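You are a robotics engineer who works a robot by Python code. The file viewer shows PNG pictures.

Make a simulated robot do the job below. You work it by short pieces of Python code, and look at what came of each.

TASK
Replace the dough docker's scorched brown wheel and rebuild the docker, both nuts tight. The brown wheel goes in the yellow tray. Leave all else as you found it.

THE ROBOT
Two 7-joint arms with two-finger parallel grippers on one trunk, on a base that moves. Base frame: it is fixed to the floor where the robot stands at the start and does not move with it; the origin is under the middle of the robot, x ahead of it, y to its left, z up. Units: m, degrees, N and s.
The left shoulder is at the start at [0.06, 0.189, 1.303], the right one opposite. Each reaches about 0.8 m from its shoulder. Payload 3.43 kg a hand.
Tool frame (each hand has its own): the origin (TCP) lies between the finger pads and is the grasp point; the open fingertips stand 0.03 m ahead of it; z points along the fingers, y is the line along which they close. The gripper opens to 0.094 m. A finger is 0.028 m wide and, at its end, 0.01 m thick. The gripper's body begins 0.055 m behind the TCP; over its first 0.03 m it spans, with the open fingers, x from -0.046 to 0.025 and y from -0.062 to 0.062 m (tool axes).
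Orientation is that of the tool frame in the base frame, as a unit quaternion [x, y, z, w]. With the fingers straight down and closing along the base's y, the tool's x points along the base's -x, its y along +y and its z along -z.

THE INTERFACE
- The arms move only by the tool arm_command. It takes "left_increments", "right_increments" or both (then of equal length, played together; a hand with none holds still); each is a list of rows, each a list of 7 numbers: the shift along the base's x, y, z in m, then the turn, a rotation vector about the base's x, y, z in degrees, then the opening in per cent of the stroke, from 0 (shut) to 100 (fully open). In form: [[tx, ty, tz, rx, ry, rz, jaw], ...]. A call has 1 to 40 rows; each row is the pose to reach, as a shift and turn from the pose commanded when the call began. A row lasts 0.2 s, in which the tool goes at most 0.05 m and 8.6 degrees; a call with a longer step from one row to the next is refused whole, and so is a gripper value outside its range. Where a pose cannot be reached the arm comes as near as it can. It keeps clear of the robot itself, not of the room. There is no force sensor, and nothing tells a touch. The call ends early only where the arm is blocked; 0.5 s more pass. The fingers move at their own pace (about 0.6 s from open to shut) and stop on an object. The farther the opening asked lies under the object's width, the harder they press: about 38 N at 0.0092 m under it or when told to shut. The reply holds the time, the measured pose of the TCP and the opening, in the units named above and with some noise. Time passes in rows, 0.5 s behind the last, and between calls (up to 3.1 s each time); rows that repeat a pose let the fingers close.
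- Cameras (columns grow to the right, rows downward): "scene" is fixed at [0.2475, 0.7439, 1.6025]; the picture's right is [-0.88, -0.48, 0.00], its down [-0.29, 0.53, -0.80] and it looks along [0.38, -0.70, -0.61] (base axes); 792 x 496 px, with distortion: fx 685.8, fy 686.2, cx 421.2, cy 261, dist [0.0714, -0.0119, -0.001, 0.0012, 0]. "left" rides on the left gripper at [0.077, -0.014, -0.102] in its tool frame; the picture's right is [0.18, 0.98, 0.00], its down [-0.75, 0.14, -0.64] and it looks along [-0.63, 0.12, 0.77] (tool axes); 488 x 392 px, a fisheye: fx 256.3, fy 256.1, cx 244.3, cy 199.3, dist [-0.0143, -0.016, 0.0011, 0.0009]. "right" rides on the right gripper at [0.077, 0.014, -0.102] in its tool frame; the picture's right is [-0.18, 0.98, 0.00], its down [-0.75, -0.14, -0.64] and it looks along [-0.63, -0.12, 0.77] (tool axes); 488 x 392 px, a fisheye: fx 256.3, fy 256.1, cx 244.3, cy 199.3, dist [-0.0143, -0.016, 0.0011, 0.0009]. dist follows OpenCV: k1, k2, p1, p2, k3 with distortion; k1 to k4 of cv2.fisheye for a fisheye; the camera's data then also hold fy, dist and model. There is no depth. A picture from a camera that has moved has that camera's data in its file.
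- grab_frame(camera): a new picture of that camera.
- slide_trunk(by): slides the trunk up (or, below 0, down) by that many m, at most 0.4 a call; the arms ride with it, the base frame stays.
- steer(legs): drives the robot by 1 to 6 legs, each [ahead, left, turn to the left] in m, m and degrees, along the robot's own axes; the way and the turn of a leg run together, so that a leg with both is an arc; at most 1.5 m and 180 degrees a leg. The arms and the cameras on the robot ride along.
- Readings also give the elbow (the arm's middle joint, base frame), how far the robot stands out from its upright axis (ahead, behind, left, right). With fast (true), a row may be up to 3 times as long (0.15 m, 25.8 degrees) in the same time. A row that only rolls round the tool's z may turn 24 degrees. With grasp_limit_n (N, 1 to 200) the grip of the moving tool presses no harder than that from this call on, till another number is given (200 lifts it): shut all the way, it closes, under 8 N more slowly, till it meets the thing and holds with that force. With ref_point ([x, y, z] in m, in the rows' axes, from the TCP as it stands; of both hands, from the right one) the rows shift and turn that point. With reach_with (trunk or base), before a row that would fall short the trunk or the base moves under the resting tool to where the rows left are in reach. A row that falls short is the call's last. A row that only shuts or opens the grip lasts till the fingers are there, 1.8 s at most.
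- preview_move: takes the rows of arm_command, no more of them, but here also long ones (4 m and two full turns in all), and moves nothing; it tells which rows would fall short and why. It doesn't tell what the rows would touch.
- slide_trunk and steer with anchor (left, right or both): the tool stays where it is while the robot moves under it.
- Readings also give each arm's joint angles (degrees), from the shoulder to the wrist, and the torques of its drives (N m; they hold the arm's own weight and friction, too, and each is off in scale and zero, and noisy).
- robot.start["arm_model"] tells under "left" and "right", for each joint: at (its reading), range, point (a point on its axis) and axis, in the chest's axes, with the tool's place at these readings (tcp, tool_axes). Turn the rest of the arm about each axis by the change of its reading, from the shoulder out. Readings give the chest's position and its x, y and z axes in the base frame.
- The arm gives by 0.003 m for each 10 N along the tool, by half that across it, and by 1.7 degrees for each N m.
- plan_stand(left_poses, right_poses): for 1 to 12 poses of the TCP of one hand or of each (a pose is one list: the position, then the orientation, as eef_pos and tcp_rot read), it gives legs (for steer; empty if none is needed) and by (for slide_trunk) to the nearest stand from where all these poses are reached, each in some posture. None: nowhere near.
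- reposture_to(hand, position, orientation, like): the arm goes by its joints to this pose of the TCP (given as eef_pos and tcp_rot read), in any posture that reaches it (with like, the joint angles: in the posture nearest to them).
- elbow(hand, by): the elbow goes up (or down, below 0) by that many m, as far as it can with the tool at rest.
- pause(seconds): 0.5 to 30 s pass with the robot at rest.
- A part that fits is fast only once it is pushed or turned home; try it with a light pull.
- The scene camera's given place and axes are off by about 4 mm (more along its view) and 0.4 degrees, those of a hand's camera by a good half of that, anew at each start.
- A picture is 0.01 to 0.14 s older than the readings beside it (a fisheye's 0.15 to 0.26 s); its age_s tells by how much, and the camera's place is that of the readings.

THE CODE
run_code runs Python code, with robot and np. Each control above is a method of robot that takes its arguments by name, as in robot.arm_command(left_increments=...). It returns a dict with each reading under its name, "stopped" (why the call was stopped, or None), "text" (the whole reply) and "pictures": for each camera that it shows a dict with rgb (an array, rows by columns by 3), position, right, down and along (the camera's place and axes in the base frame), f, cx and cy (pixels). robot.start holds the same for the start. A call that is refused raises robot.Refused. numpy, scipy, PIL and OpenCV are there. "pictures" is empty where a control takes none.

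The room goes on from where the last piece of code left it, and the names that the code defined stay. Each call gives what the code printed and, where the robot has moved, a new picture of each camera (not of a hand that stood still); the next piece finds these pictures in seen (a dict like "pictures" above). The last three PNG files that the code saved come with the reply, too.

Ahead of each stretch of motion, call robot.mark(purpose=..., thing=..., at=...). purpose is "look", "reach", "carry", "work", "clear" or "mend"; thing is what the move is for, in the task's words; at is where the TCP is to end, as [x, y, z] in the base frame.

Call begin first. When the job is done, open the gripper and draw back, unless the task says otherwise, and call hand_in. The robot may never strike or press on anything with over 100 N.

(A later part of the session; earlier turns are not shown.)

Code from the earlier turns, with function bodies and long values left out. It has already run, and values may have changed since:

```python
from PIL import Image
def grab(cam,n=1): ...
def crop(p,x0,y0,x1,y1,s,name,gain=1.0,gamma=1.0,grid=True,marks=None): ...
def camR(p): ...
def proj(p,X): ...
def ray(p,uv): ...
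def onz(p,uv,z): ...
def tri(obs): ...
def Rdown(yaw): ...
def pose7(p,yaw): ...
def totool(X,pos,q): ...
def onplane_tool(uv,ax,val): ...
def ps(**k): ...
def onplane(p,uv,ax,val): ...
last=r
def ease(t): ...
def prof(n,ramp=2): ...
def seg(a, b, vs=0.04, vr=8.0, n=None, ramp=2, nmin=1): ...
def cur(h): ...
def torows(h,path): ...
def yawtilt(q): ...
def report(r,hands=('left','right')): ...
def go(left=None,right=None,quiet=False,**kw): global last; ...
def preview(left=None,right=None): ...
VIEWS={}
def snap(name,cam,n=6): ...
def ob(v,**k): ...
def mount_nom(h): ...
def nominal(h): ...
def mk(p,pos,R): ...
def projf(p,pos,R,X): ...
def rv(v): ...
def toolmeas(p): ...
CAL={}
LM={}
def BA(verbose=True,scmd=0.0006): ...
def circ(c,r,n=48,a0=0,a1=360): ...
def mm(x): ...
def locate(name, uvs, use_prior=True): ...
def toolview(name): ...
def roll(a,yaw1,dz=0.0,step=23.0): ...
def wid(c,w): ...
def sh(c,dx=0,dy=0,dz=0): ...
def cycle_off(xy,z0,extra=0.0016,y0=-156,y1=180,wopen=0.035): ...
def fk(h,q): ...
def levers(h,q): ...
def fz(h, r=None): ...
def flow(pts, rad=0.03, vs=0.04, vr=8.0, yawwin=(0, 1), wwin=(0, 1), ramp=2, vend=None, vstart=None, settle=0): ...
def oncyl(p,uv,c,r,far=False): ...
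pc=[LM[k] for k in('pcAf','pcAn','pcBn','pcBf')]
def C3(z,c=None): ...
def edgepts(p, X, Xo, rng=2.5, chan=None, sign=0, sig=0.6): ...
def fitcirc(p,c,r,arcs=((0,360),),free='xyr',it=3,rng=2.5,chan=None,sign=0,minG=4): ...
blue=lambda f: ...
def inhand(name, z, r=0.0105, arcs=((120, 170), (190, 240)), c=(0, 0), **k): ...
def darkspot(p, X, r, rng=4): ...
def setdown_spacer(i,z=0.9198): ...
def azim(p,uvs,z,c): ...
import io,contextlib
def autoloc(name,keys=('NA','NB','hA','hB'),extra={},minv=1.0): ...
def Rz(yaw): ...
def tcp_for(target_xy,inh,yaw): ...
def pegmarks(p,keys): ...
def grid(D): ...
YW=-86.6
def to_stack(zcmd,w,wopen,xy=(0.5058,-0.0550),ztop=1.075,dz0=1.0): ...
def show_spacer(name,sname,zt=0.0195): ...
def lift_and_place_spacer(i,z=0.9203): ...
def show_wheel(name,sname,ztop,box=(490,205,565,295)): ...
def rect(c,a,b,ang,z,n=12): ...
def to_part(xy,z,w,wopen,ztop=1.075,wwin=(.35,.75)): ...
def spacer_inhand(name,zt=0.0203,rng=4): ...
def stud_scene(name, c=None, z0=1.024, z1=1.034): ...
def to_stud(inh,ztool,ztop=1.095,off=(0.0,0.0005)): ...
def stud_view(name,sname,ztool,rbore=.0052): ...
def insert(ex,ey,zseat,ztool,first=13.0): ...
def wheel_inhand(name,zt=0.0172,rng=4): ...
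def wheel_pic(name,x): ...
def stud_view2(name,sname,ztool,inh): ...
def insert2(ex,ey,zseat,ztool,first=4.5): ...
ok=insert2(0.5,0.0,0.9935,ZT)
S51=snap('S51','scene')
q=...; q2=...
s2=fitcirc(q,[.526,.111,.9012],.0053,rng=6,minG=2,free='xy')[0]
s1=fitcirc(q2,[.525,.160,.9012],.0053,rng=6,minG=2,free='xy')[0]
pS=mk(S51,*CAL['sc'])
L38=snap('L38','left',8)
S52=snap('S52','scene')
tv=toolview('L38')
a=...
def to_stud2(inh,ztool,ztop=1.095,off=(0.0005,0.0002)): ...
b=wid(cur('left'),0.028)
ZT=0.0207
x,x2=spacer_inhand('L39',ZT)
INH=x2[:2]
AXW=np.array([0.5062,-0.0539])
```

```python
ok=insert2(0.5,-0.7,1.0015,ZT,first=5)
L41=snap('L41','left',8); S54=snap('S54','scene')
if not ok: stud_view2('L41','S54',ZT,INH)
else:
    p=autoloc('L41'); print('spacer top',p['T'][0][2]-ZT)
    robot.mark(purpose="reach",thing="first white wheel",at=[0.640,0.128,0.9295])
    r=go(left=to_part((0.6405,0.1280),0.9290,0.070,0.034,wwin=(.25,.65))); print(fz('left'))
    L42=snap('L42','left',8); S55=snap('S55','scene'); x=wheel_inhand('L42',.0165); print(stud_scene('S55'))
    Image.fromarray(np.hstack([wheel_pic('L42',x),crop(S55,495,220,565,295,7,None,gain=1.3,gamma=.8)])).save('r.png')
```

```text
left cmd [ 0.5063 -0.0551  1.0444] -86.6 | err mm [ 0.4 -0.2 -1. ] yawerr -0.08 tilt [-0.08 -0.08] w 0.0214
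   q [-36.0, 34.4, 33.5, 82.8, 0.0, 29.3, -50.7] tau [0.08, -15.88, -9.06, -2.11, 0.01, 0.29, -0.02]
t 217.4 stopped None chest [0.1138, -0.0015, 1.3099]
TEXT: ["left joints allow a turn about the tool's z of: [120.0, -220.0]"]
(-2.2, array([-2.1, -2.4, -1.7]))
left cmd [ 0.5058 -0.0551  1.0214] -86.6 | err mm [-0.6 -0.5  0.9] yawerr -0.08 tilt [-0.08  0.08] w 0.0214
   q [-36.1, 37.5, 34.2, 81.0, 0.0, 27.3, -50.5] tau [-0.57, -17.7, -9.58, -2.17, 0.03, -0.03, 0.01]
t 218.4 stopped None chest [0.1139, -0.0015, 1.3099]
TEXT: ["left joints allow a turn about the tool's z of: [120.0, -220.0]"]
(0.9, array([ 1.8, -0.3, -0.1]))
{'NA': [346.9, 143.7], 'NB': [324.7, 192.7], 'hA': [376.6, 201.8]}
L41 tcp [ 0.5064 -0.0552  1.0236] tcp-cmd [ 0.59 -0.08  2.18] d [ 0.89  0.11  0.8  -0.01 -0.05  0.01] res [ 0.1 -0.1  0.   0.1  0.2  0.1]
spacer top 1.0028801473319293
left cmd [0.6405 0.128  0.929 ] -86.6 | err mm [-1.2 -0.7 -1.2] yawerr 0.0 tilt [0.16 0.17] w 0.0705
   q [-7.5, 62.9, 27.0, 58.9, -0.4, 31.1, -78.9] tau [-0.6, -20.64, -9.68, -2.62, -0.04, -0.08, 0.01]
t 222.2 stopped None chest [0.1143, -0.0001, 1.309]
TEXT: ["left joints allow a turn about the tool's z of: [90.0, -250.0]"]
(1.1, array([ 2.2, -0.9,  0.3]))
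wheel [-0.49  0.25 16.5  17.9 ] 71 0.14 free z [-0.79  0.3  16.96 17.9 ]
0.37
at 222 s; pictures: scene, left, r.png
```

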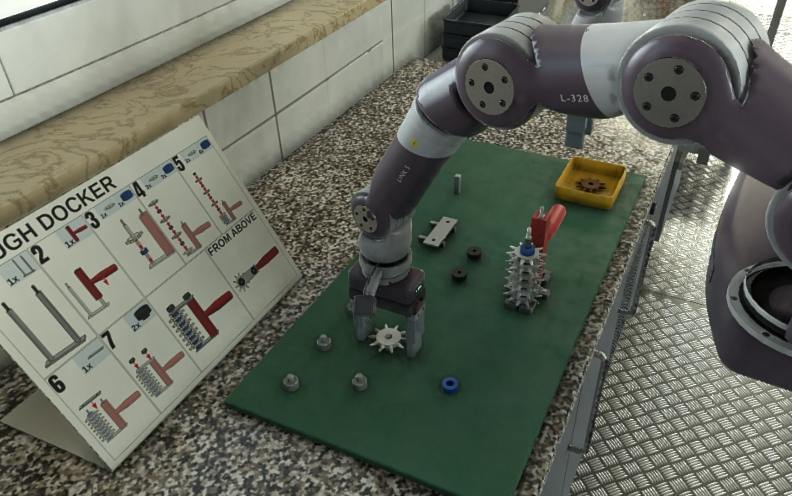

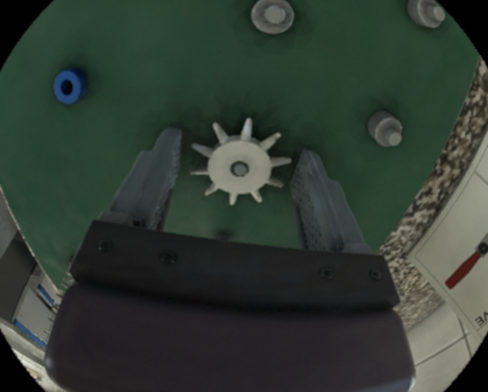

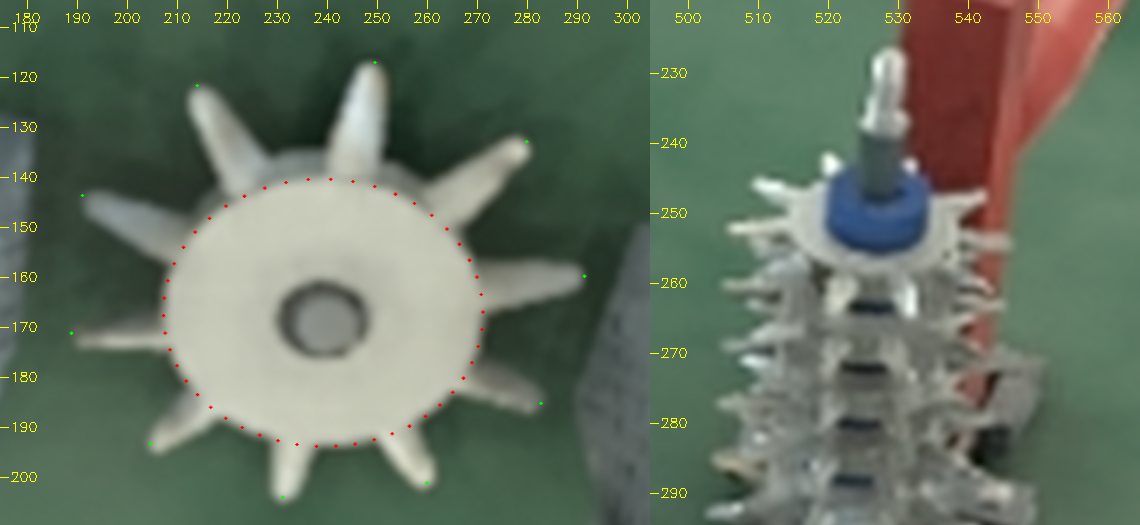

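```python
robot.mark(purpose="carry",thing="first white wheel onto the axle",at=[0.5057,-0.054,1.026])
b=wid(sh(cur('left'),0.2,0,0),0.064)
r=go(left=[b,wid(b,0),wid(b,0)],grasp_limit_n=16)
L43=snap('L43','left',8); ZT=0.0165; x=wheel_inhand('L43',ZT); INH=x[:2]
AXW=np.array([0.5056,-0.0541])
if 0.055<last['left_grip_width']<0.059:
    r=to_stud2(INH,ZT,off=(0.0,0.0007))
    L44=snap('L44','left',10); S56=snap('S56','scene'); x=wheel_inhand('L44',ZT); INH=x[:2]; stud_view2('L44','S56',ZT,INH)
```

```text
left cmd [0.6407 0.128  0.929 ] -86.6 | err mm [-1.  -0.2  0.4] yawerr -0.16 tilt [-0.17  0.32] w 0.0564
   q [-7.4, 63.0, 26.9, 58.7, -0.5, 31.4, -78.9] tau [-0.56, -19.87, -9.58, -2.36, 0.06, 0.29, 0.01]
t 223.8 stopped None chest [0.1144, -0.0001, 1.309]
TEXT: ["left joints allow a turn about the tool's z of: [90.0, -250.0]"]
wheel [-0.85 -0.13 16.5  17.9 ] 69 0.29 free z [-0.11 -0.2  15.48 17.9 ]
left cmd [ 0.5057 -0.0539  1.0452] -86.6 | err mm [-1.1  1.1 -0.6] yawerr -0.16 tilt [-0.17  0.32] w 0.0564
   q [-36.2, 34.2, 33.6, 82.7, -0.4, 29.7, -50.2] tau [-0.66, -17.28, -9.85, -2.49, -0.09, 0.04, 0.01]
t 228.2 stopped None chest [0.112, -0.0007, 1.3103]
TEXT: ["left joints allow a turn about the tool's z of: [120.0, -220.0]"]
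(0.8, array([1.3, 0.1, 0.7]))
wheel [-0.82 -0.14 16.5  17.9 ] 66 0.22 free z [-0.37 -0.17 15.85 17.9 ]
{'NA': [340.8, 136.3], 'hA': [371.3, 192.9]}
L44 tcp [ 0.5052 -0.0536  1.0451] tcp-cmd [-0.51  0.38 -0.09] d [-0.04  0.14 -0.18  0.01  0.01  0.  ] res [ 0.   0.  -0.1 -0.1]
stud (model) in tool [-0.62  0.43  9.1 ] part [-0.82 -0.14]
at 228 s; pictures: scene, left, r.png
```

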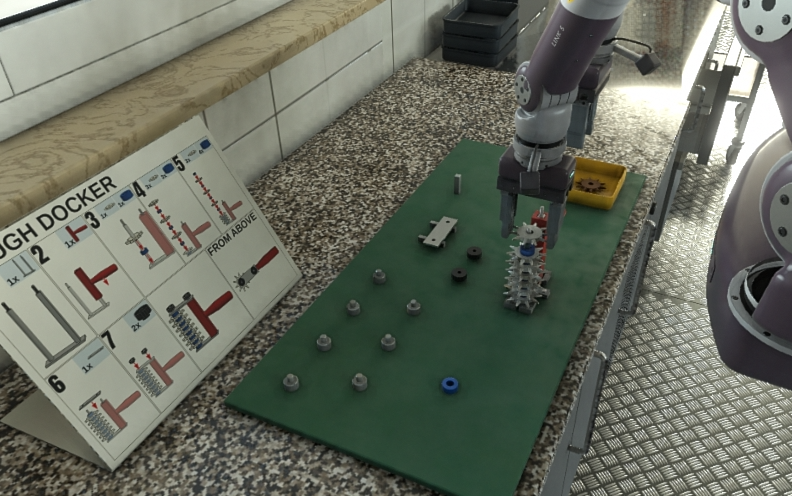

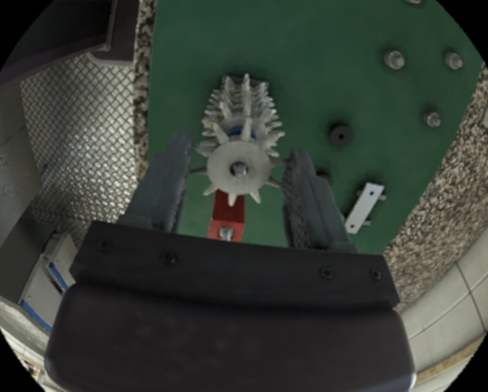

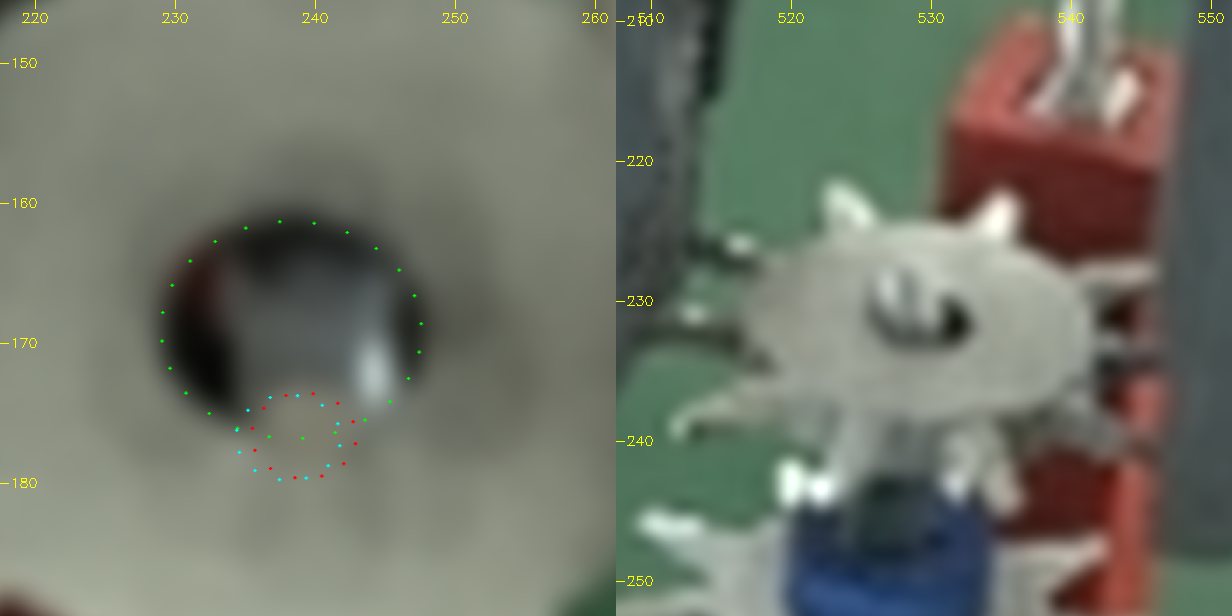

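```python
ZT=0.016
ok=insert2(0.8,0.0,1.0095,ZT,first=5)
L45=snap('L45','left',8); S57=snap('S57','scene')
if not ok: stud_view2('L45','S57',ZT,INH)
else:
    p=autoloc('L45'); print('wheel top',p['T'][0][2]-ZT)
    robot.mark(purpose="reach",thing="top spacer",at=[0.525,0.158,0.922])
    r=go(left=to_part((0.5257,0.1575),0.9213,0.034,0.068,wwin=(.3,.7))); print(fz('left'))
    L46=snap('L46','left',8); S58=snap('S58','scene'); x,x2=spacer_inhand('L46'); tv=toolview('L46'); print(stud_scene('S58'))
    a=crop(L46,200,120,280,195,7,None,gain=1.5,gamma=.8,marks=[(proj(tv,circ(x[:3]*1e-3,.0107,36)),(255,0,0)),(proj(tv,circ(x2[:3]*1e-3,x2[3]*1e-3,20)),(0,255,0))])
    Image.fromarray(np.hstack([a,crop(S58,495,220,565,295,7,None,gain=1.3,gamma=.8)])).save('r.png')
```

```text
left cmd [ 0.5065 -0.0539  1.0402] -86.6 | err mm [-0.1 -0.6  1. ] yawerr -0.16 tilt [-0.17  0.32] w 0.0564
   q [-36.1, 34.8, 33.7, 82.4, -0.4, 29.3, -50.3] tau [-0.72, -16.69, -9.78, -2.58, -0.07, -0.07, 0.02]
t 229.2 stopped None chest [0.112, -0.0006, 1.3103]
TEXT: ["left joints allow a turn about the tool's z of: [120.0, -220.0]"]
(-0.0, array([-0.2, -0.1,  1.5]))
left cmd [ 0.506  -0.0539  1.0247] -86.6 | err mm [-0.7 -0.4 -0. ] yawerr -0.08 tilt [-0.09  0.4 ] w 0.0564
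   q [-36.2, 36.9, 34.3, 81.3, -0.5, 27.8, -50.1] tau [-1.01, -16.95, -10.11, -2.75, 0.1, -0.07, 0.02]
t 230.0 stopped None chest [0.1122, -0.0006, 1.3104]
TEXT: ["left joints allow a turn about the tool's z of: [120.0, -220.0]"]
(0.9, array([0.1, 1.4, 3.7]))
{'NA': [346.3, 144.5], 'hA': [376.2, 202.2]}
L45 tcp [ 0.5058 -0.054   1.0255] tcp-cmd [-0.18 -0.1   0.85] d [ 0.12 -0.17  0.35 -0.01 -0.02 -0.01] res [ 0.  -0.1 -0.   0.2]
wheel top 1.0095466973237461
left cmd [0.5257 0.1575 0.9213] -86.6 | err mm [ 0.2 -0.4  0.7] yawerr 0.0 tilt [-0.08  0.08] w 0.0344
   q [-4.9, 45.9, 43.3, 80.8, -0.3, 10.0, -81.4] tau [0.13, -15.58, -7.56, -1.33, 0.05, -0.09, 0.01]
t 234.0 stopped None chest [0.1119, -0.0002, 1.3104]
TEXT: ["left joints allow a turn about the tool's z of: [90.0, -250.0]"]
(-0.2, array([-0.8, -0.5, 13. ]))
spacer outline [-0.2  -0.17 20.3  10.7 ] 23 0.12 bore [ 0.02 -0.1  20.3   5.23] 73 0.12
-0.02
at 234 s; pictures: scene, left, r.png
```

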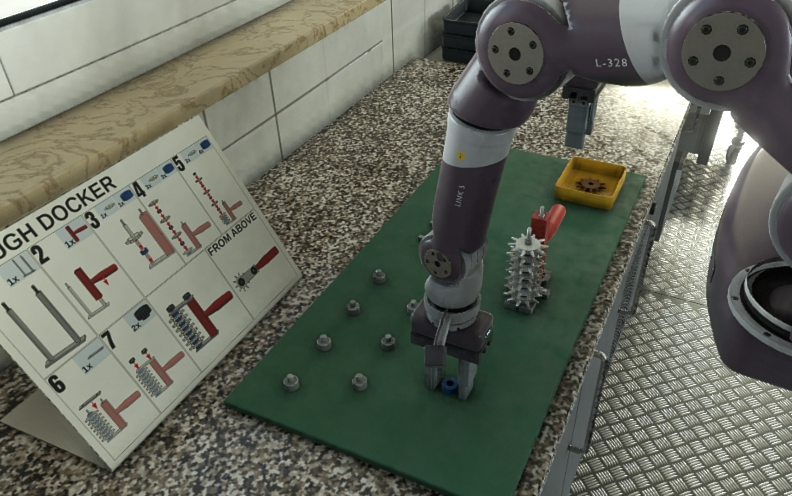

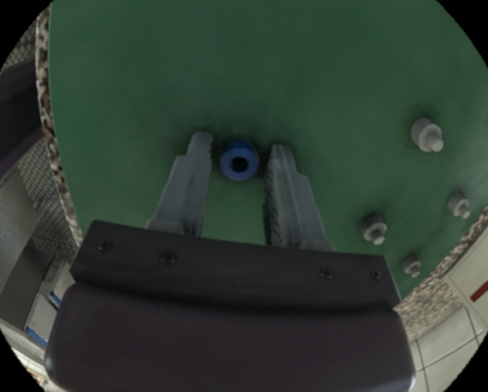

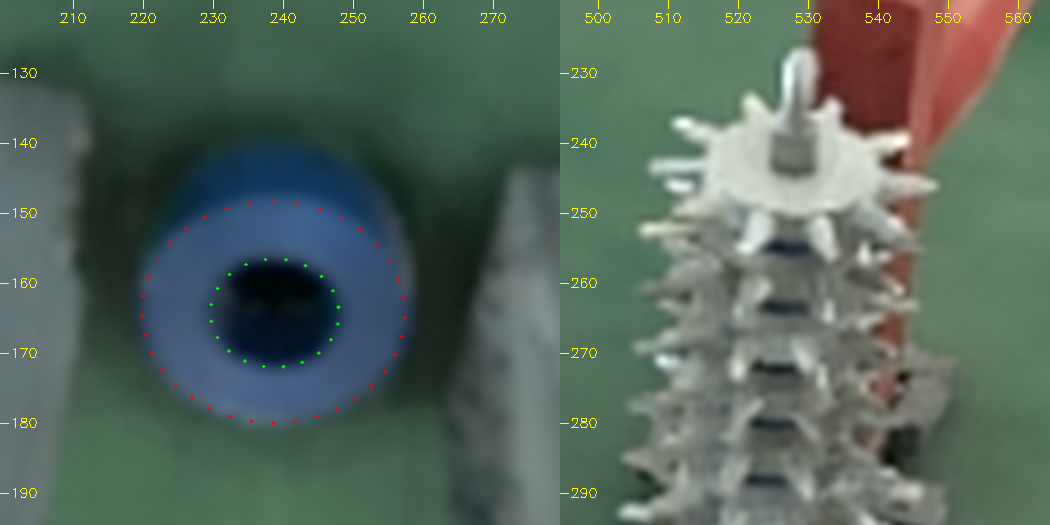

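```python
robot.mark(purpose="carry",thing="top spacer onto the axle",at=[0.506,-0.054,1.038])
b=wid(cur('left'),0.028)
r=go(left=[b,wid(b,0),wid(b,0)],grasp_limit_n=14)
L47=snap('L47','left',8); ZT=0.0206; x,x2=spacer_inhand('L47',ZT); INH=x2[:2]
AXW=np.array([0.5060,-0.0540])
if 0.019<last['left_grip_width']<0.023:
    r=to_stud2(INH,ZT,off=(-0.0002,0.0008))
    L48=snap('L48','left',10); S59=snap('S59','scene'); stud_view2('L48','S59',ZT,INH)
```

```text
left cmd [0.5257 0.1575 0.9213] -86.6 | err mm [ 0.2 -0.2  0.6] yawerr -0.08 tilt [0. 0.] w 0.021
   q [-4.9, 45.8, 43.4, 80.9, 0.1, 9.8, -81.9] tau [-0.44, -15.63, -6.7, -0.9, -0.07, 0.19, 0.05]
t 235.8 stopped None chest [0.1144, 0.0, 1.3106]
TEXT: ["left joints allow a turn about the tool's z of: [90.0, -250.0]"]
spacer outline [-0.48 -0.02 20.6  10.7 ] 22 0.11 bore [-0.34 -0.01 20.6   5.28] 73 0.13
left cmd [ 0.5062 -0.0545  1.0493] -86.6 | err mm [ 0.1 -1.4 -0.7] yawerr -0.08 tilt [-0.17  0.16] w 0.021
   q [-36.0, 33.8, 33.1, 83.0, 0.0, 30.0, -50.6] tau [-0.64, -17.51, -9.88, -2.35, 0.01, -0.04, 0.0]
t 239.9 stopped None chest [0.1131, -0.0013, 1.3088]
TEXT: ["left joints allow a turn about the tool's z of: [120.0, -220.0]"]
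(0.9, array([ 1.8, -0. , -0.7]))
{'NA': [338.8, 133.4], 'NB': [319.1, 180.3], 'hA': [369.2, 189.9], 'hB': [350.3, 222.7]}
L48 tcp [ 0.5069 -0.0544  1.049 ] tcp-cmd [ 0.67  0.04 -0.25] d [-0.1   0.82 -0.34  0.02  0.01  0.02] res [-0.  -0.1  0.  -0.1  0.1 -0.1 -0.1  0.1]
stud (model) in tool [ 0.44 -0.8  13.05] part [-0.34 -0.01]
at 240 s; pictures: scene, left, r.png
```

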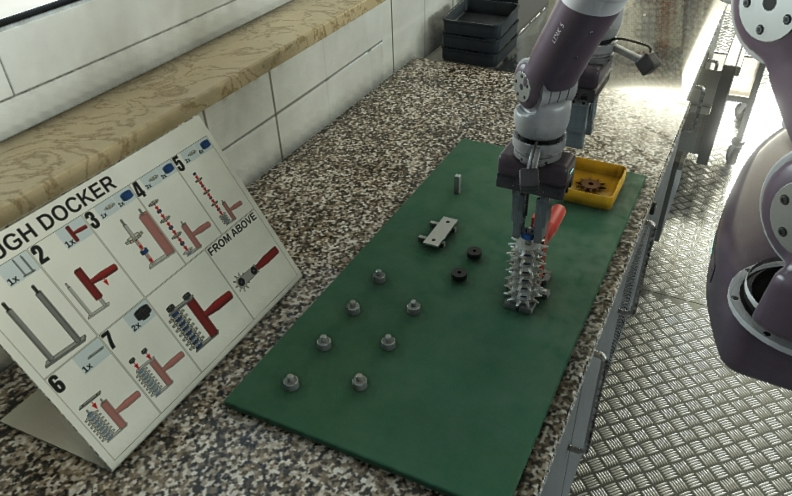

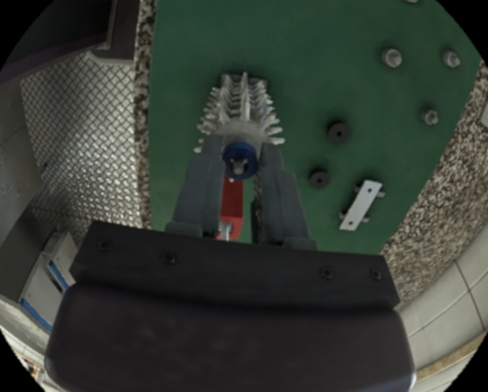

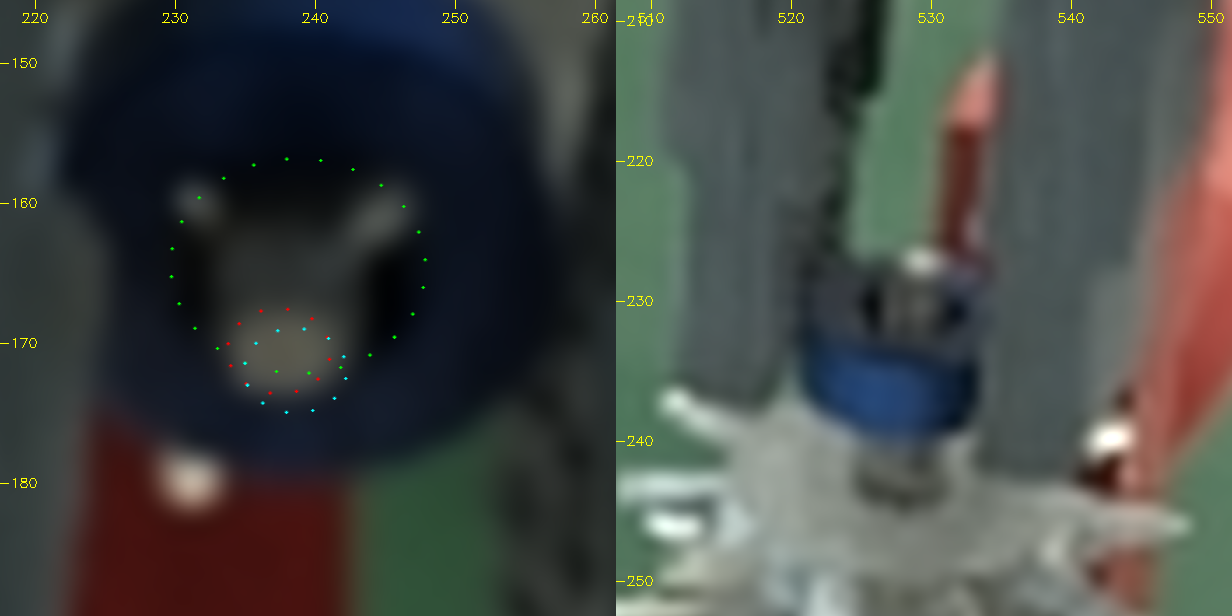

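```python
ok=insert2(-0.5,0.7,1.0175,ZT,first=5)
L49=snap('L49','left',8); S60=snap('S60','scene')
if not ok: stud_view2('L49','S60',ZT,INH)
else:
    p=autoloc('L49'); print('spacer top',p['T'][0][2]-ZT)
    robot.mark(purpose="reach",thing="top plate",at=[0.700,-0.1525,0.9255])
    c=cur('left'); c1=wid(c,0.036)
    Lp=[c1]+flow([c1,[c[0],c[1],1.11],[0.585,0.17,1.11,YW,0.036]],rad=0.035,vstart=0.012)
    c=cur('right'); t=(0.7008,-0.1531)
    Rp=[c]*4+flow([c,[t[0],t[1],1.04],[t[0],t[1],0.9245,93.4,0.042]],rad=0.06,yawwin=(0,.8),vend=0.01,settle=1)
    print(len(Lp),len(Rp)); r=go(left=Lp,right=Rp); print(fz('right'))
    R31=snap('R31','right',8); S61=snap('S61','scene'); tv=toolview('R31')
    p=autoloc('R31'); T=p['T']
    for k in('hA','hB'): print(k,np.round(T[1].T@(LM[k]-T[0])*1e3,2))
    a=crop(R31,180,60,310,235,4,None,gain=1.5,gamma=.8); b=crop(S61,495,195,565,295,7,None,gain=1.3,gamma=.8); b0=crop(VIEWS['S25'],495,195,565,295,7,None,gain=1.3,gamma=.8)
    Image.fromarray(np.hstack([a,b,b0])).save('r.png')
```

```text
left cmd [ 0.5057 -0.0538  1.0443] -86.6 | err mm [-0.7 -0.1  0.1] yawerr -0.08 tilt [-0.16 -0.  ] w 0.021
   q [-36.1, 34.1, 33.6, 83.2, 0.0, 29.0, -50.6] tau [-0.7, -16.89, -9.24, -2.01, -0.05, 0.27, 0.01]
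t 240.9 stopped None chest [0.1133, -0.0015, 1.3088]
TEXT: ["left joints allow a turn about the tool's z of: [120.0, -220.0]"]
(-0.6, array([ 0.4, -1.8, -2.2]))
left cmd [ 0.5052 -0.0538  1.0373] -86.6 | err mm [-1.9  0.1  0. ] yawerr -0.08 tilt [-0.16 -0.  ] w 0.021
   q [-36.0, 34.8, 34.0, 83.0, 0.1, 28.2, -50.7] tau [0.06, -15.98, -8.46, -1.69, -0.09, 0.52, -0.05]
t 241.5 stopped None chest [0.1138, -0.0012, 1.3093]
TEXT: ["left joints allow a turn about the tool's z of: [120.0, -220.0]"]
(-2.7, array([-1.8, -4. , -3.7]))
{'NA': [342.1, 137.4], 'NB': [321.5, 184.9], 'hA': [372.1, 194.1]}
L49 tcp [ 0.5057 -0.0541  1.0389] tcp-cmd [ 0.5  -0.32  1.64] d [ 1.81 -0.77  1.82 -0.04 -0.11 -0.  ] res [0.1 0.  0.1 0.2 0.3 0.3]
spacer top 1.0183360950573248
13 23
left cmd [0.585 0.17  1.11 ] -86.6 | err mm [ 1.  -0.3  0.7] yawerr -0.08 tilt [-0.16 -0.  ] w 0.0364
   q [-2.7, 26.2, 30.2, 86.5, 0.0, 37.1, -84.0] tau [-0.82, -15.49, -10.4, -3.04, 0.0, 0.13, 0.01]
right cmd [ 0.7008 -0.1531  0.9245] 93.4 | err mm [-1.2 -0.2  0.5] yawerr 0.0 tilt [-0.4  -0.09] w 0.0421
   q [-4.0, 78.8, 14.2, 41.7, -0.2, 45.4, -89.3] tau [-0.03, -12.01, -13.05, -6.21, -0.01, 0.14, 0.13]
t 247.3 stopped None chest [0.1144, 0.0003, 1.3097]
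TEXT: ["left joints allow a turn about the tool's z of: [80.0, -250.0]", "right joints allow a turn about the tool's z of: [260.0, -80.0]"]
(-1.7, array([-3.9,  1.8,  1.2]))
{'NB': [368.4, 190.2], 'hA': [251.7, 207.0], 'hB': [230.2, 114.6]}
R31 tcp [ 0.6995 -0.1533  0.9254] tcp-cmd [-1.29 -0.23  0.88] d [-0.62 -0.53 -0.09  0.01 -0.01 -0.02] res [-0.2 -0.   0.1  0.3  0.1 -0.3]
hA [-31.63  -0.5   18.66]
hB [30.4  -0.61 18.85]
at 247 s; pictures: scene, right, left, r.png
```

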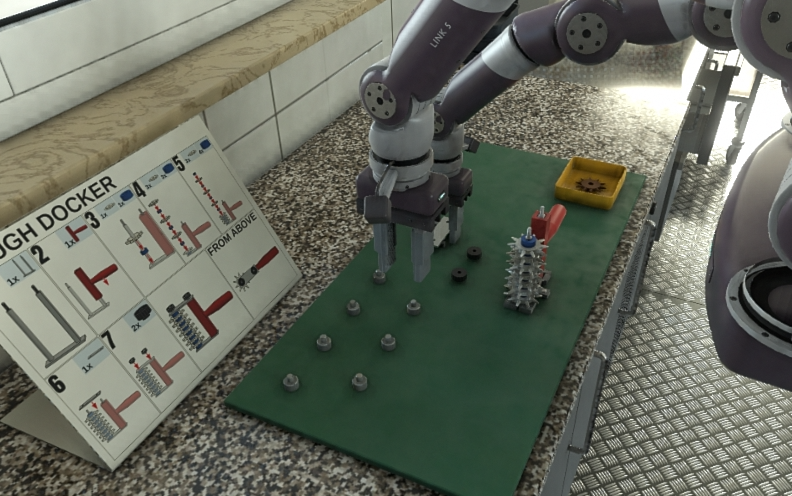

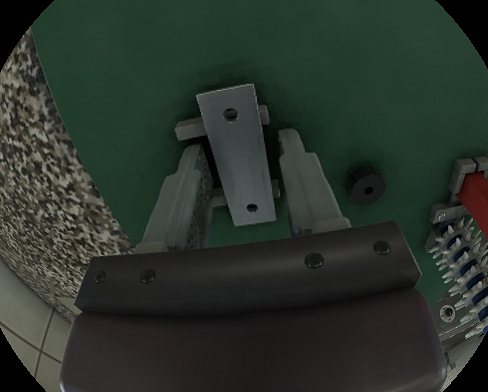

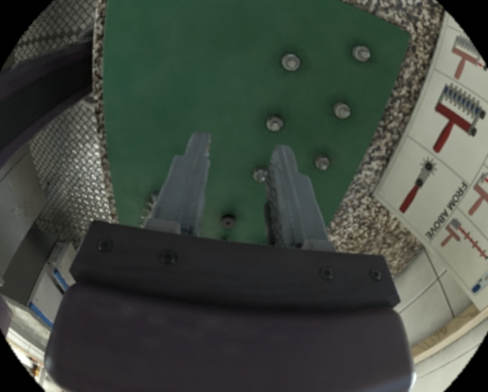

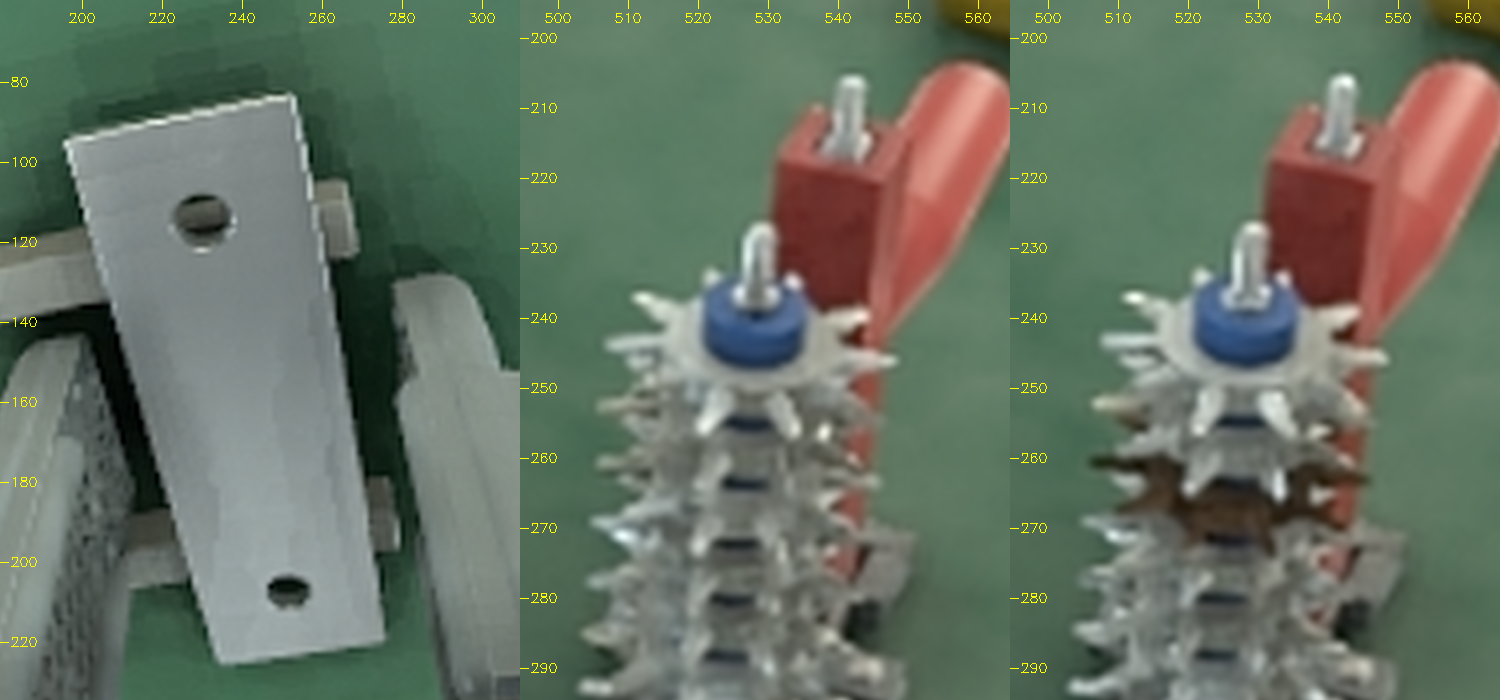

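```python
robot.mark(purpose="carry",thing="top plate onto the studs",at=[0.5075,-0.085,1.0425])
b=wid(sh(cur('right'),0.5,0.5,0),0.034)
r=go(right=[b,wid(b,0),wid(b,0)],grasp_limit_n=25)
R32=snap('R32','right',8)
def holes_inhand(name,z=0.0187):
    tv=toolview(name); out=[]
    for c in((-.031,0),(.031,0)):
        x,n,m,E=fitcirc(tv,[c[0],c[1],z],.0036,free='xyr',rng=3,minG=3); out.append(x)
    print('holes',np.round(np.array(out)*1e3,2).tolist()); return np.array(out)
H=holes_inhand('R32'); H0=holes_inhand('R24')
SA=np.array([0.5059,-0.0540,1.036]); SB=np.array([0.5095,-0.1159,1.036])
t=tcp_for((SA+SB)/2,H[:,:2].mean(0)*1e3,93.4)-np.array([-0.0003,0.0008]); print(t)
if 0.025<last['right_grip_width']<0.029:
    c=cur('right')
    path=flow([c,[c[0],c[1],1.085],[t[0],t[1],1.085],[t[0],t[1],1.0597,93.4,0]],rad=[0.08,0.015],vend=0.007,vstart=0.01,settle=2)
    r=go(right=path); print(fz('right'))
    R33=snap('R33','right',10); S62=snap('S62','scene')
    def plate_view(name,sname):
        p=autoloc(name,keys=('NA','NB')); T=p['T']; H=holes_inhand(name); tv=toolview(name)
        st=np.array([T[1].T@(s-T[0]) for s in(SA,SB)]); print('studs (model) in tool',np.round(st*1e3,2).tolist())
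        ms=[(proj(tv,np.vstack([circ(s,.002,12) for s in st])),(255,0,0)),(proj(tv,np.vstack([circ(h[:3],h[3],20) for h in H])),(0,255,0))]
        a=crop(VIEWS[name],214,96,249,131,15,None,gain=1.5,gamma=.8,marks=ms); a2=crop(VIEWS[name],235,189,270,224,15,None,gain=1.5,gamma=.8,marks=ms); b=crop(VIEWS[sname],508,192,560,244,10,None,gain=1.2,gamma=.9)
        Image.fromarray(np.hstack([a[:520],a2[:520],b])).save('r.png'); return H,st,T
    H,st,T=plate_view('R33','S62')
```

```text
right cmd [ 0.7013 -0.1526  0.9245] 93.4 | err mm [-0.4  0.2  1.1] yawerr 0.0 tilt [-0.25  0.07] w 0.0271
   q [-4.0, 78.9, 14.2, 41.7, 0.0, 45.4, -89.4] tau [-0.21, -12.02, -12.7, -6.0, -0.08, 0.1, 0.12]
t 248.8 stopped None chest [0.1144, 0.0003, 1.3097]
TEXT: ["right joints allow a turn about the tool's z of: [260.0, -80.0]"]
holes [[-31.85, 0.01, 18.7, 3.31], [30.15, -0.03, 18.7, 3.56]]
holes [[-30.46, -0.07, 18.7, 3.36], [31.43, -0.09, 18.7, 3.07]]
[ 0.508  -0.0866]
right cmd [ 0.508  -0.0866  1.0597] 93.4 | err mm [-0.7  1.1  0.4] yawerr 0.0 tilt [-0.25  0.07] w 0.0271
   q [-17.1, 22.5, 38.4, 97.0, 0.0, 22.3, -76.3] tau [-0.04, -8.13, -10.85, -3.99, 0.02, 0.11, 0.1]
t 252.7 stopped None chest [0.1132, 0.001, 1.3093]
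TEXT: ["right joints allow a turn about the tool's z of: [240.0, -90.0]"]
(0.6, array([ 0.4,  1.2, -0.9]))
{'NA': [147.5, 133.2], 'NB': [128.4, 80.7]}
R33 tcp [ 0.5069 -0.0859  1.0599] tcp-cmd [-1.15  0.68  0.17] d [-0.65 -0.63 -0.5  -0.02  0.03 -0.02] res [ 0.1 -0.1  0.1 -0.1]
holes [[-31.4, 0.04, 18.7, 3.44], [30.07, -0.11, 18.7, 3.47]]
studs (model) in tool [[-31.95, -0.97, 23.84], [30.06, -1.0, 23.9]]
at 253 s; pictures: scene, right, r.png
```

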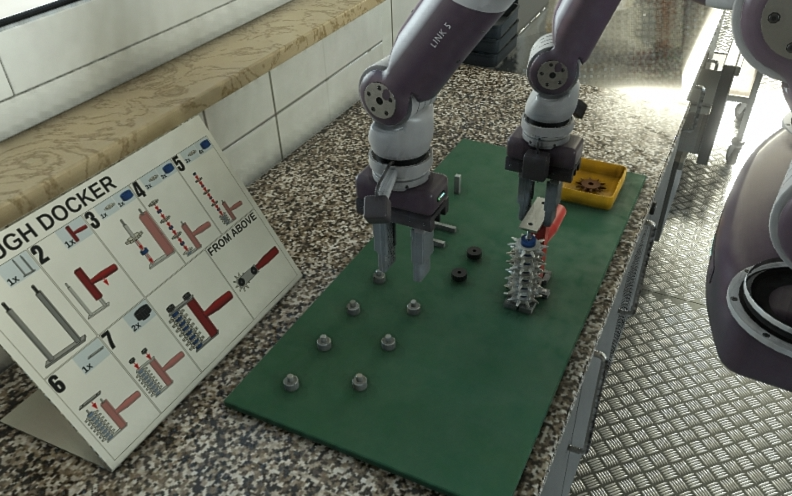

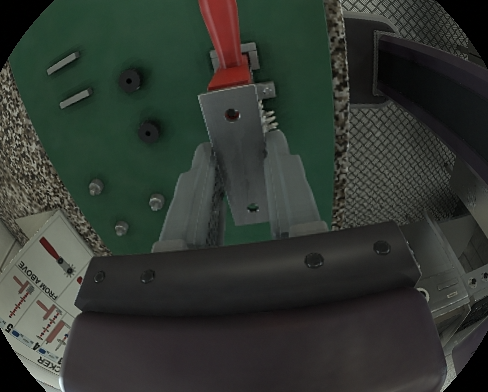

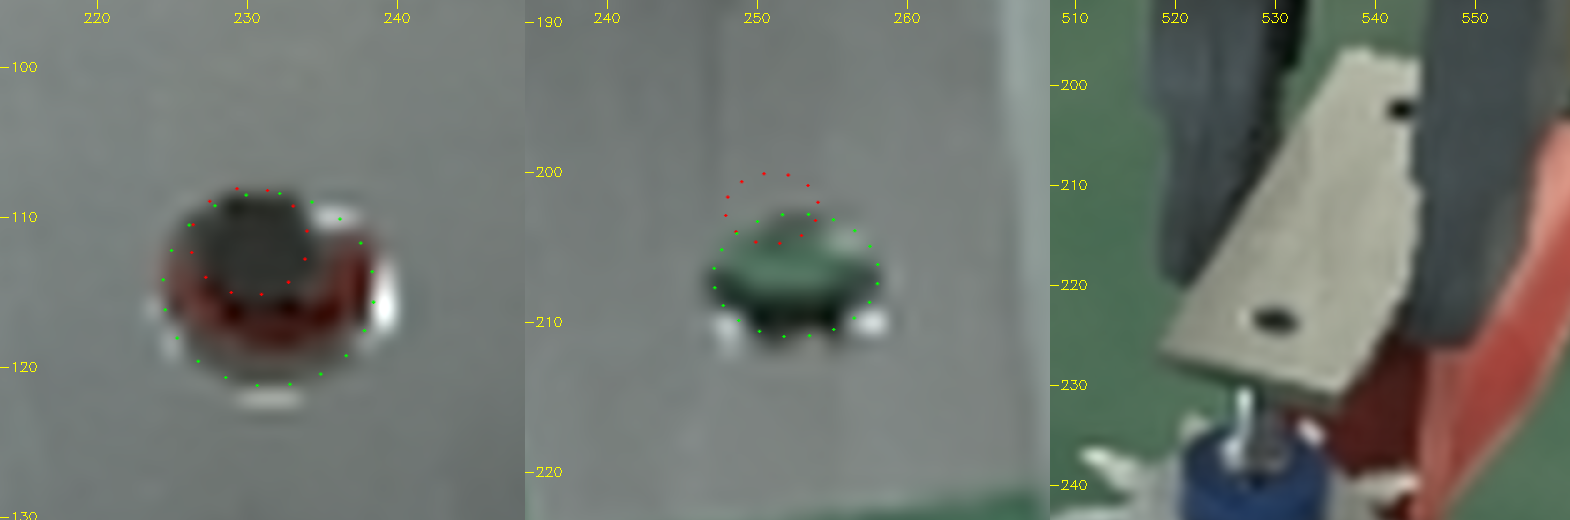

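```python
c=cur('right'); ex,ey=0.8,0.15
r=go(right=[sh(c,ex,ey,-6.5*s) for s in(.15,.45,.75,1)]); f=fz('right'); print(f)
if f[0]>-3:
    b=cur('right'); b[2]=1.0408
    r=go(right=seg(cur('right'),b,vs=0.006)+[b]); print(fz('right'))
R34=snap('R34','right',8); S63=snap('S63','scene'); p=autoloc('R34',keys=('NA','NB')); print('plate top',p['T'][0][2]-0.0187)
a=crop(R34,190,70,300,230,4,None,gain=1.5,gamma=.8); a0=crop(VIEWS['R23'],190,70,300,230,4,None,gain=1.5,gamma=.8); b=crop(S63,500,190,564,254,10,None,gain=1.2,gamma=.9)
Image.fromarray(np.hstack([a,a0,b])).save('r.png')
```

```text
right cmd [ 0.5088 -0.0864  1.0532] 93.4 | err mm [-2.2  2.1  1.6] yawerr 0.0 tilt [-0.25  0.07] w 0.0271
   q [-17.1, 23.4, 38.7, 96.5, 0.0, 21.5, -76.2] tau [-0.24, -8.26, -10.93, -3.72, 0.08, 0.1, 0.05]
t 253.9 stopped None chest [0.1132, 0.001, 1.3093]
TEXT: ["right joints allow a turn about the tool's z of: [240.0, -90.0]"]
(0.7, array([ 0.5,  1.5, -2.5]))
right cmd [ 0.5088 -0.0864  1.0408] 93.4 | err mm [-0.3  1.3  0.2] yawerr 0.0 tilt [-0.25  0.07] w 0.0271
   q [-17.0, 25.3, 39.3, 95.3, 0.1, 20.1, -76.4] tau [0.16, -7.26, -9.64, -3.57, -0.01, 0.12, 0.09]
t 255.1 stopped None chest [0.1128, 0.0011, 1.3094]
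TEXT: ["right joints allow a turn about the tool's z of: [240.0, -90.0]"]
(-2.8, array([-2.8, -2.8, -2.9]))
{'NA': [143.1, 139.9], 'NB': [122.4, 84.6]}
R34 tcp [ 0.5079 -0.0859  1.0416] tcp-cmd [-0.93  0.53  0.76] d [-0.37 -0.17 -0.19 -0.    0.01 -0.  ] res [ 0.1  0.   0.  -0.1]
plate top 1.022857273980883
at 255 s; pictures: scene, right, r.png
```

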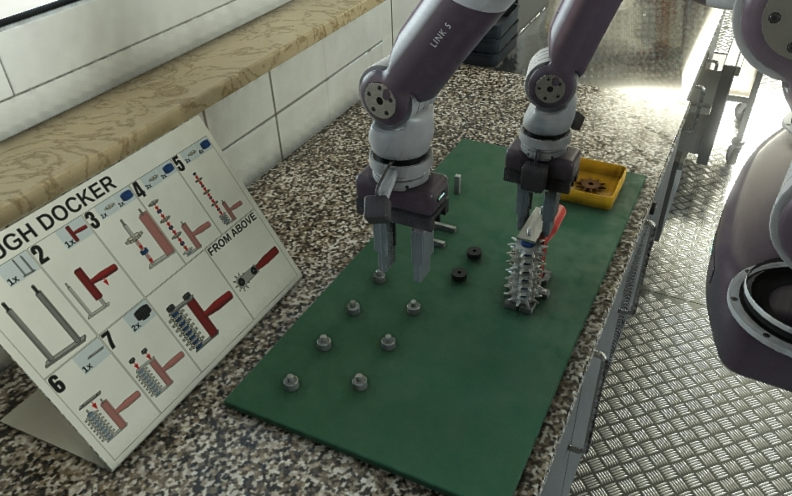

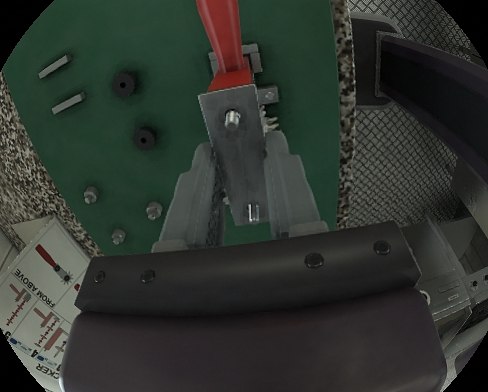

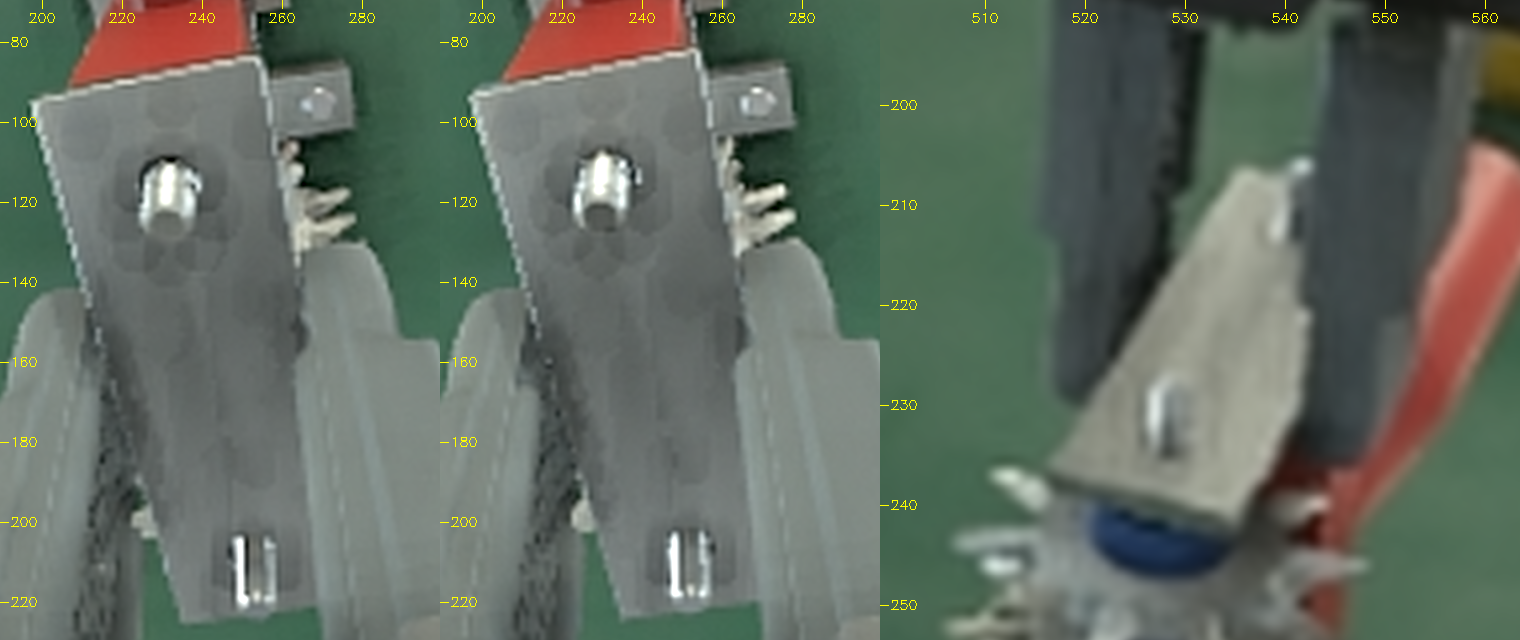

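```python
robot.mark(purpose="reach",thing="axle nut",at=[0.6184,-0.061,0.924])
c=cur('right'); c1=wid(sh(c,dz=0.8),0.040); t=(0.6188,-0.0620)
path=[c1]+flow([c1,[c[0],c[1],1.085],[t[0],t[1],1.085],[t[0],t[1],0.9231,184,0.038]],rad=[0.018,0.06],yawwin=(.1,.62),vend=0.01,settle=1)
print(len(path)); r=go(right=path); print(fz('right'))
R35=snap('R35','right',8); S64=snap('S64','scene')
def nut_inhand(name,zt=0.017):
    tv=toolview(name); u,v=darkspot(tv,[0,0,zt],.0033,rng=6); d=ray(tv,u)[0]; X=tv['position']+d*(zt-tv['position'][2])/d[2]
    x,n,m,E=fitcirc(tv,X,.0032,free='xyr',rng=2,minG=1); print('nut hole px',np.round(u,2),'tool',np.round(X*1e3,2),'edge fit',np.round(x*1e3,2),n,m); return x*1e3
x=nut_inhand('R35'); print(stud_scene('S64',SA,1.027,1.034),stud_scene('S64',SB,1.027,1.034),'| before',stud_scene('S21',SA,1.027,1.034),stud_scene('S21',SB,1.027,1.034))
tv=toolview('R35')
a=crop(R35,200,120,290,200,7,None,gain=2.2,gamma=.8,marks=[(proj(tv,circ(x[:3]*1e-3,.0127,36)),(255,0,0))]); b=crop(S64,500,195,564,251,10,None,gain=1.2,gamma=.9)
Image.fromarray(np.hstack([a,b])).save('r.png')
```

```text
22
right cmd [ 0.6188 -0.062   0.9231] 184.0 | err mm [-0.1 -0.2 -0.7] yawerr -0.1 tilt [0.11 0.  ] w 0.0383
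   q [-15.9, 62.5, 27.8, 60.3, 0.1, 29.1, -168.2] tau [0.03, -11.46, -11.56, -4.67, 0.0, -0.08, 0.13]
t 259.8 stopped None chest [0.1136, 0.0011, 1.3093]
TEXT: ["right joints allow a turn about the tool's z of: [340.0, 0.0]"]
(-1.0, array([-1.9,  0.8, -0.7]))
nut hole px [242.16 166.34] tool [ 0.28 -0.44 17.  ] edge fit [ 0.23 -0.53 17.    3.21] 73 0.12
0.09 0.06 | before 0.36 -1.09
at 260 s; pictures: scene, right, r.png
```

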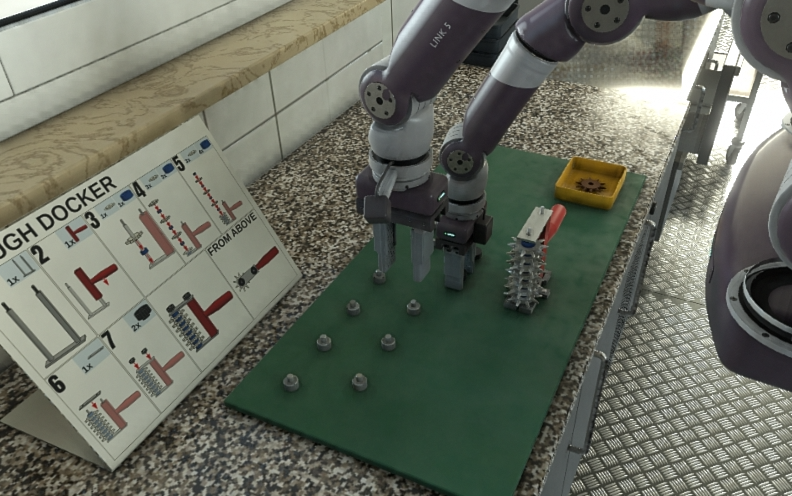

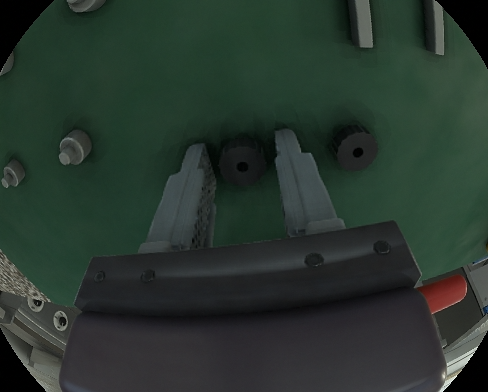

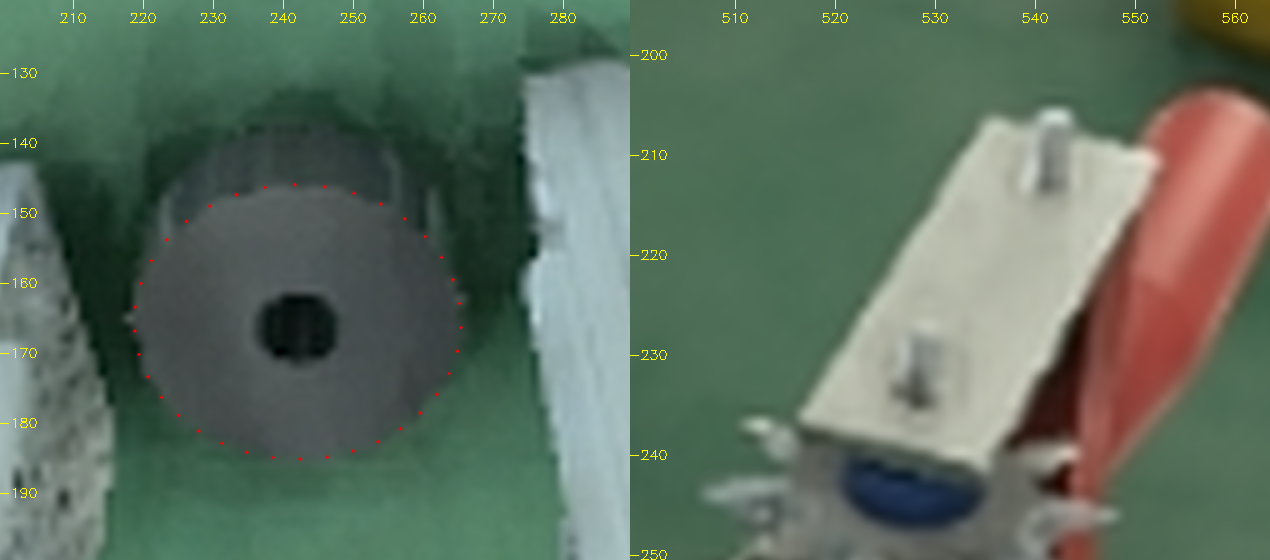

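```python
robot.mark(purpose="carry",thing="axle nut onto its stud",at=[0.5059,-0.054,1.060])
b=wid(sh(cur('right'),0.2,0.3,0.3),0.030)
r=go(right=[b,wid(b,0)],grasp_limit_n=200)
R36=snap('R36','right',8); p=autoloc('R36',keys=('NB',),extra={'b1':(64.7,158,1.0)}); ZN=p['T'][0][2]-LM['NA'][2]; print(ZN); x=nut_inhand('R36',ZN); INH=x[:2]
SA=np.array([0.5061,-0.0540,1.036])
if 0.022<last['right_grip_width']<0.027:
    c=cur('right'); t=tcp_for(SA,INH,190)-np.array([-0.0007,0.0008]); print(t)
    path=flow([c,[c[0],c[1],1.095],[t[0],t[1],1.095],[t[0],t[1],1.0378+0.014+ZN-0.0005,190,0]],rad=[0.05,0.016],yawwin=(.6,.85),vend=0.007,vstart=0.01,settle=2)
    r=go(right=path); print(fz('right'))
    R37=snap('R37','right',10); S65=snap('S65','scene'); p=locate('R37',{}); x=nut_inhand('R37',ZN)
    ms=[(proj(p,np.vstack([circ(SB,.002,12),circ(SB-mm(12),.003,12),circ(SA-mm(12),.003,12),circ(LM['scrF'],.004,12),circ(LM['b1'],.0042,12)]+[np.linspace(pc[i-1],pc[i],20) for i in range(4)])),(255,0,0))]
    a=crop(p,200,50,370,190,6,None,gain=1.6,gamma=.7,marks=ms); b=crop(p,30,0,110,140,6,None,gain=1.6,gamma=.7,marks=ms)
    Image.fromarray(np.hstack([b,a])).save('r.png')
```

```text
right cmd [ 0.619  -0.0617  0.9234] 184.0 | err mm [-1.8  1.3  0.6] yawerr 0.01 tilt [0. 0.] w 0.0247
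   q [-16.0, 62.6, 27.7, 60.2, 0.1, 29.3, -168.0] tau [-0.34, -11.4, -11.66, -4.55, -0.02, 0.0, 0.11]
t 260.8 stopped None chest [0.1137, 0.0012, 1.3093]
TEXT: ["right joints allow a turn about the tool's z of: [340.0, 0.0]"]
{'NB': [359.4, 152.9], 'b1': [64.7, 158.0]}
R36 tcp [ 0.6185 -0.0604  0.9234] tcp-cmd [-0.53  1.34 -0.04] d [ 0.   -0.23  0.17  0.   -0.    0.01] res [ 0.  -0.  -0.1  0.4]
0.016425128498390174
nut hole px [243.06 167.51] tool [-0.19 -0.04 16.43] edge fit [-0.22 -0.13 16.43  3.2 ] 73 0.12
[ 0.507  -0.0549]
right cmd [ 0.507  -0.0549  1.0677] 190.0 | err mm [-0.6  1.6  0.7] yawerr 0.1 tilt [0. 0.] w 0.0247
   q [-22.0, 22.6, 37.5, 95.6, -0.1, 24.2, -168.0] tau [-0.13, -8.03, -10.97, -4.36, -0.04, -0.08, 0.08]
t 264.3 stopped None chest [0.1131, 0.0011, 1.3093]
TEXT: ["right joints allow a turn about the tool's z of: [340.0, 0.0]"]
(0.1, array([-0.5,  0.9,  0.2]))
R37 tcp [ 0.5066 -0.0536  1.0682] tcp-cmd [-0.41  1.32  0.47] d [0. 0. 0. 0. 0. 0.] res 
nut hole px [243.46 167.31] tool [-0.1   0.2  16.43] edge fit [-0.28 -0.12 16.43  3.27] 73 0.1
at 264 s; pictures: scene, right, r.png
```

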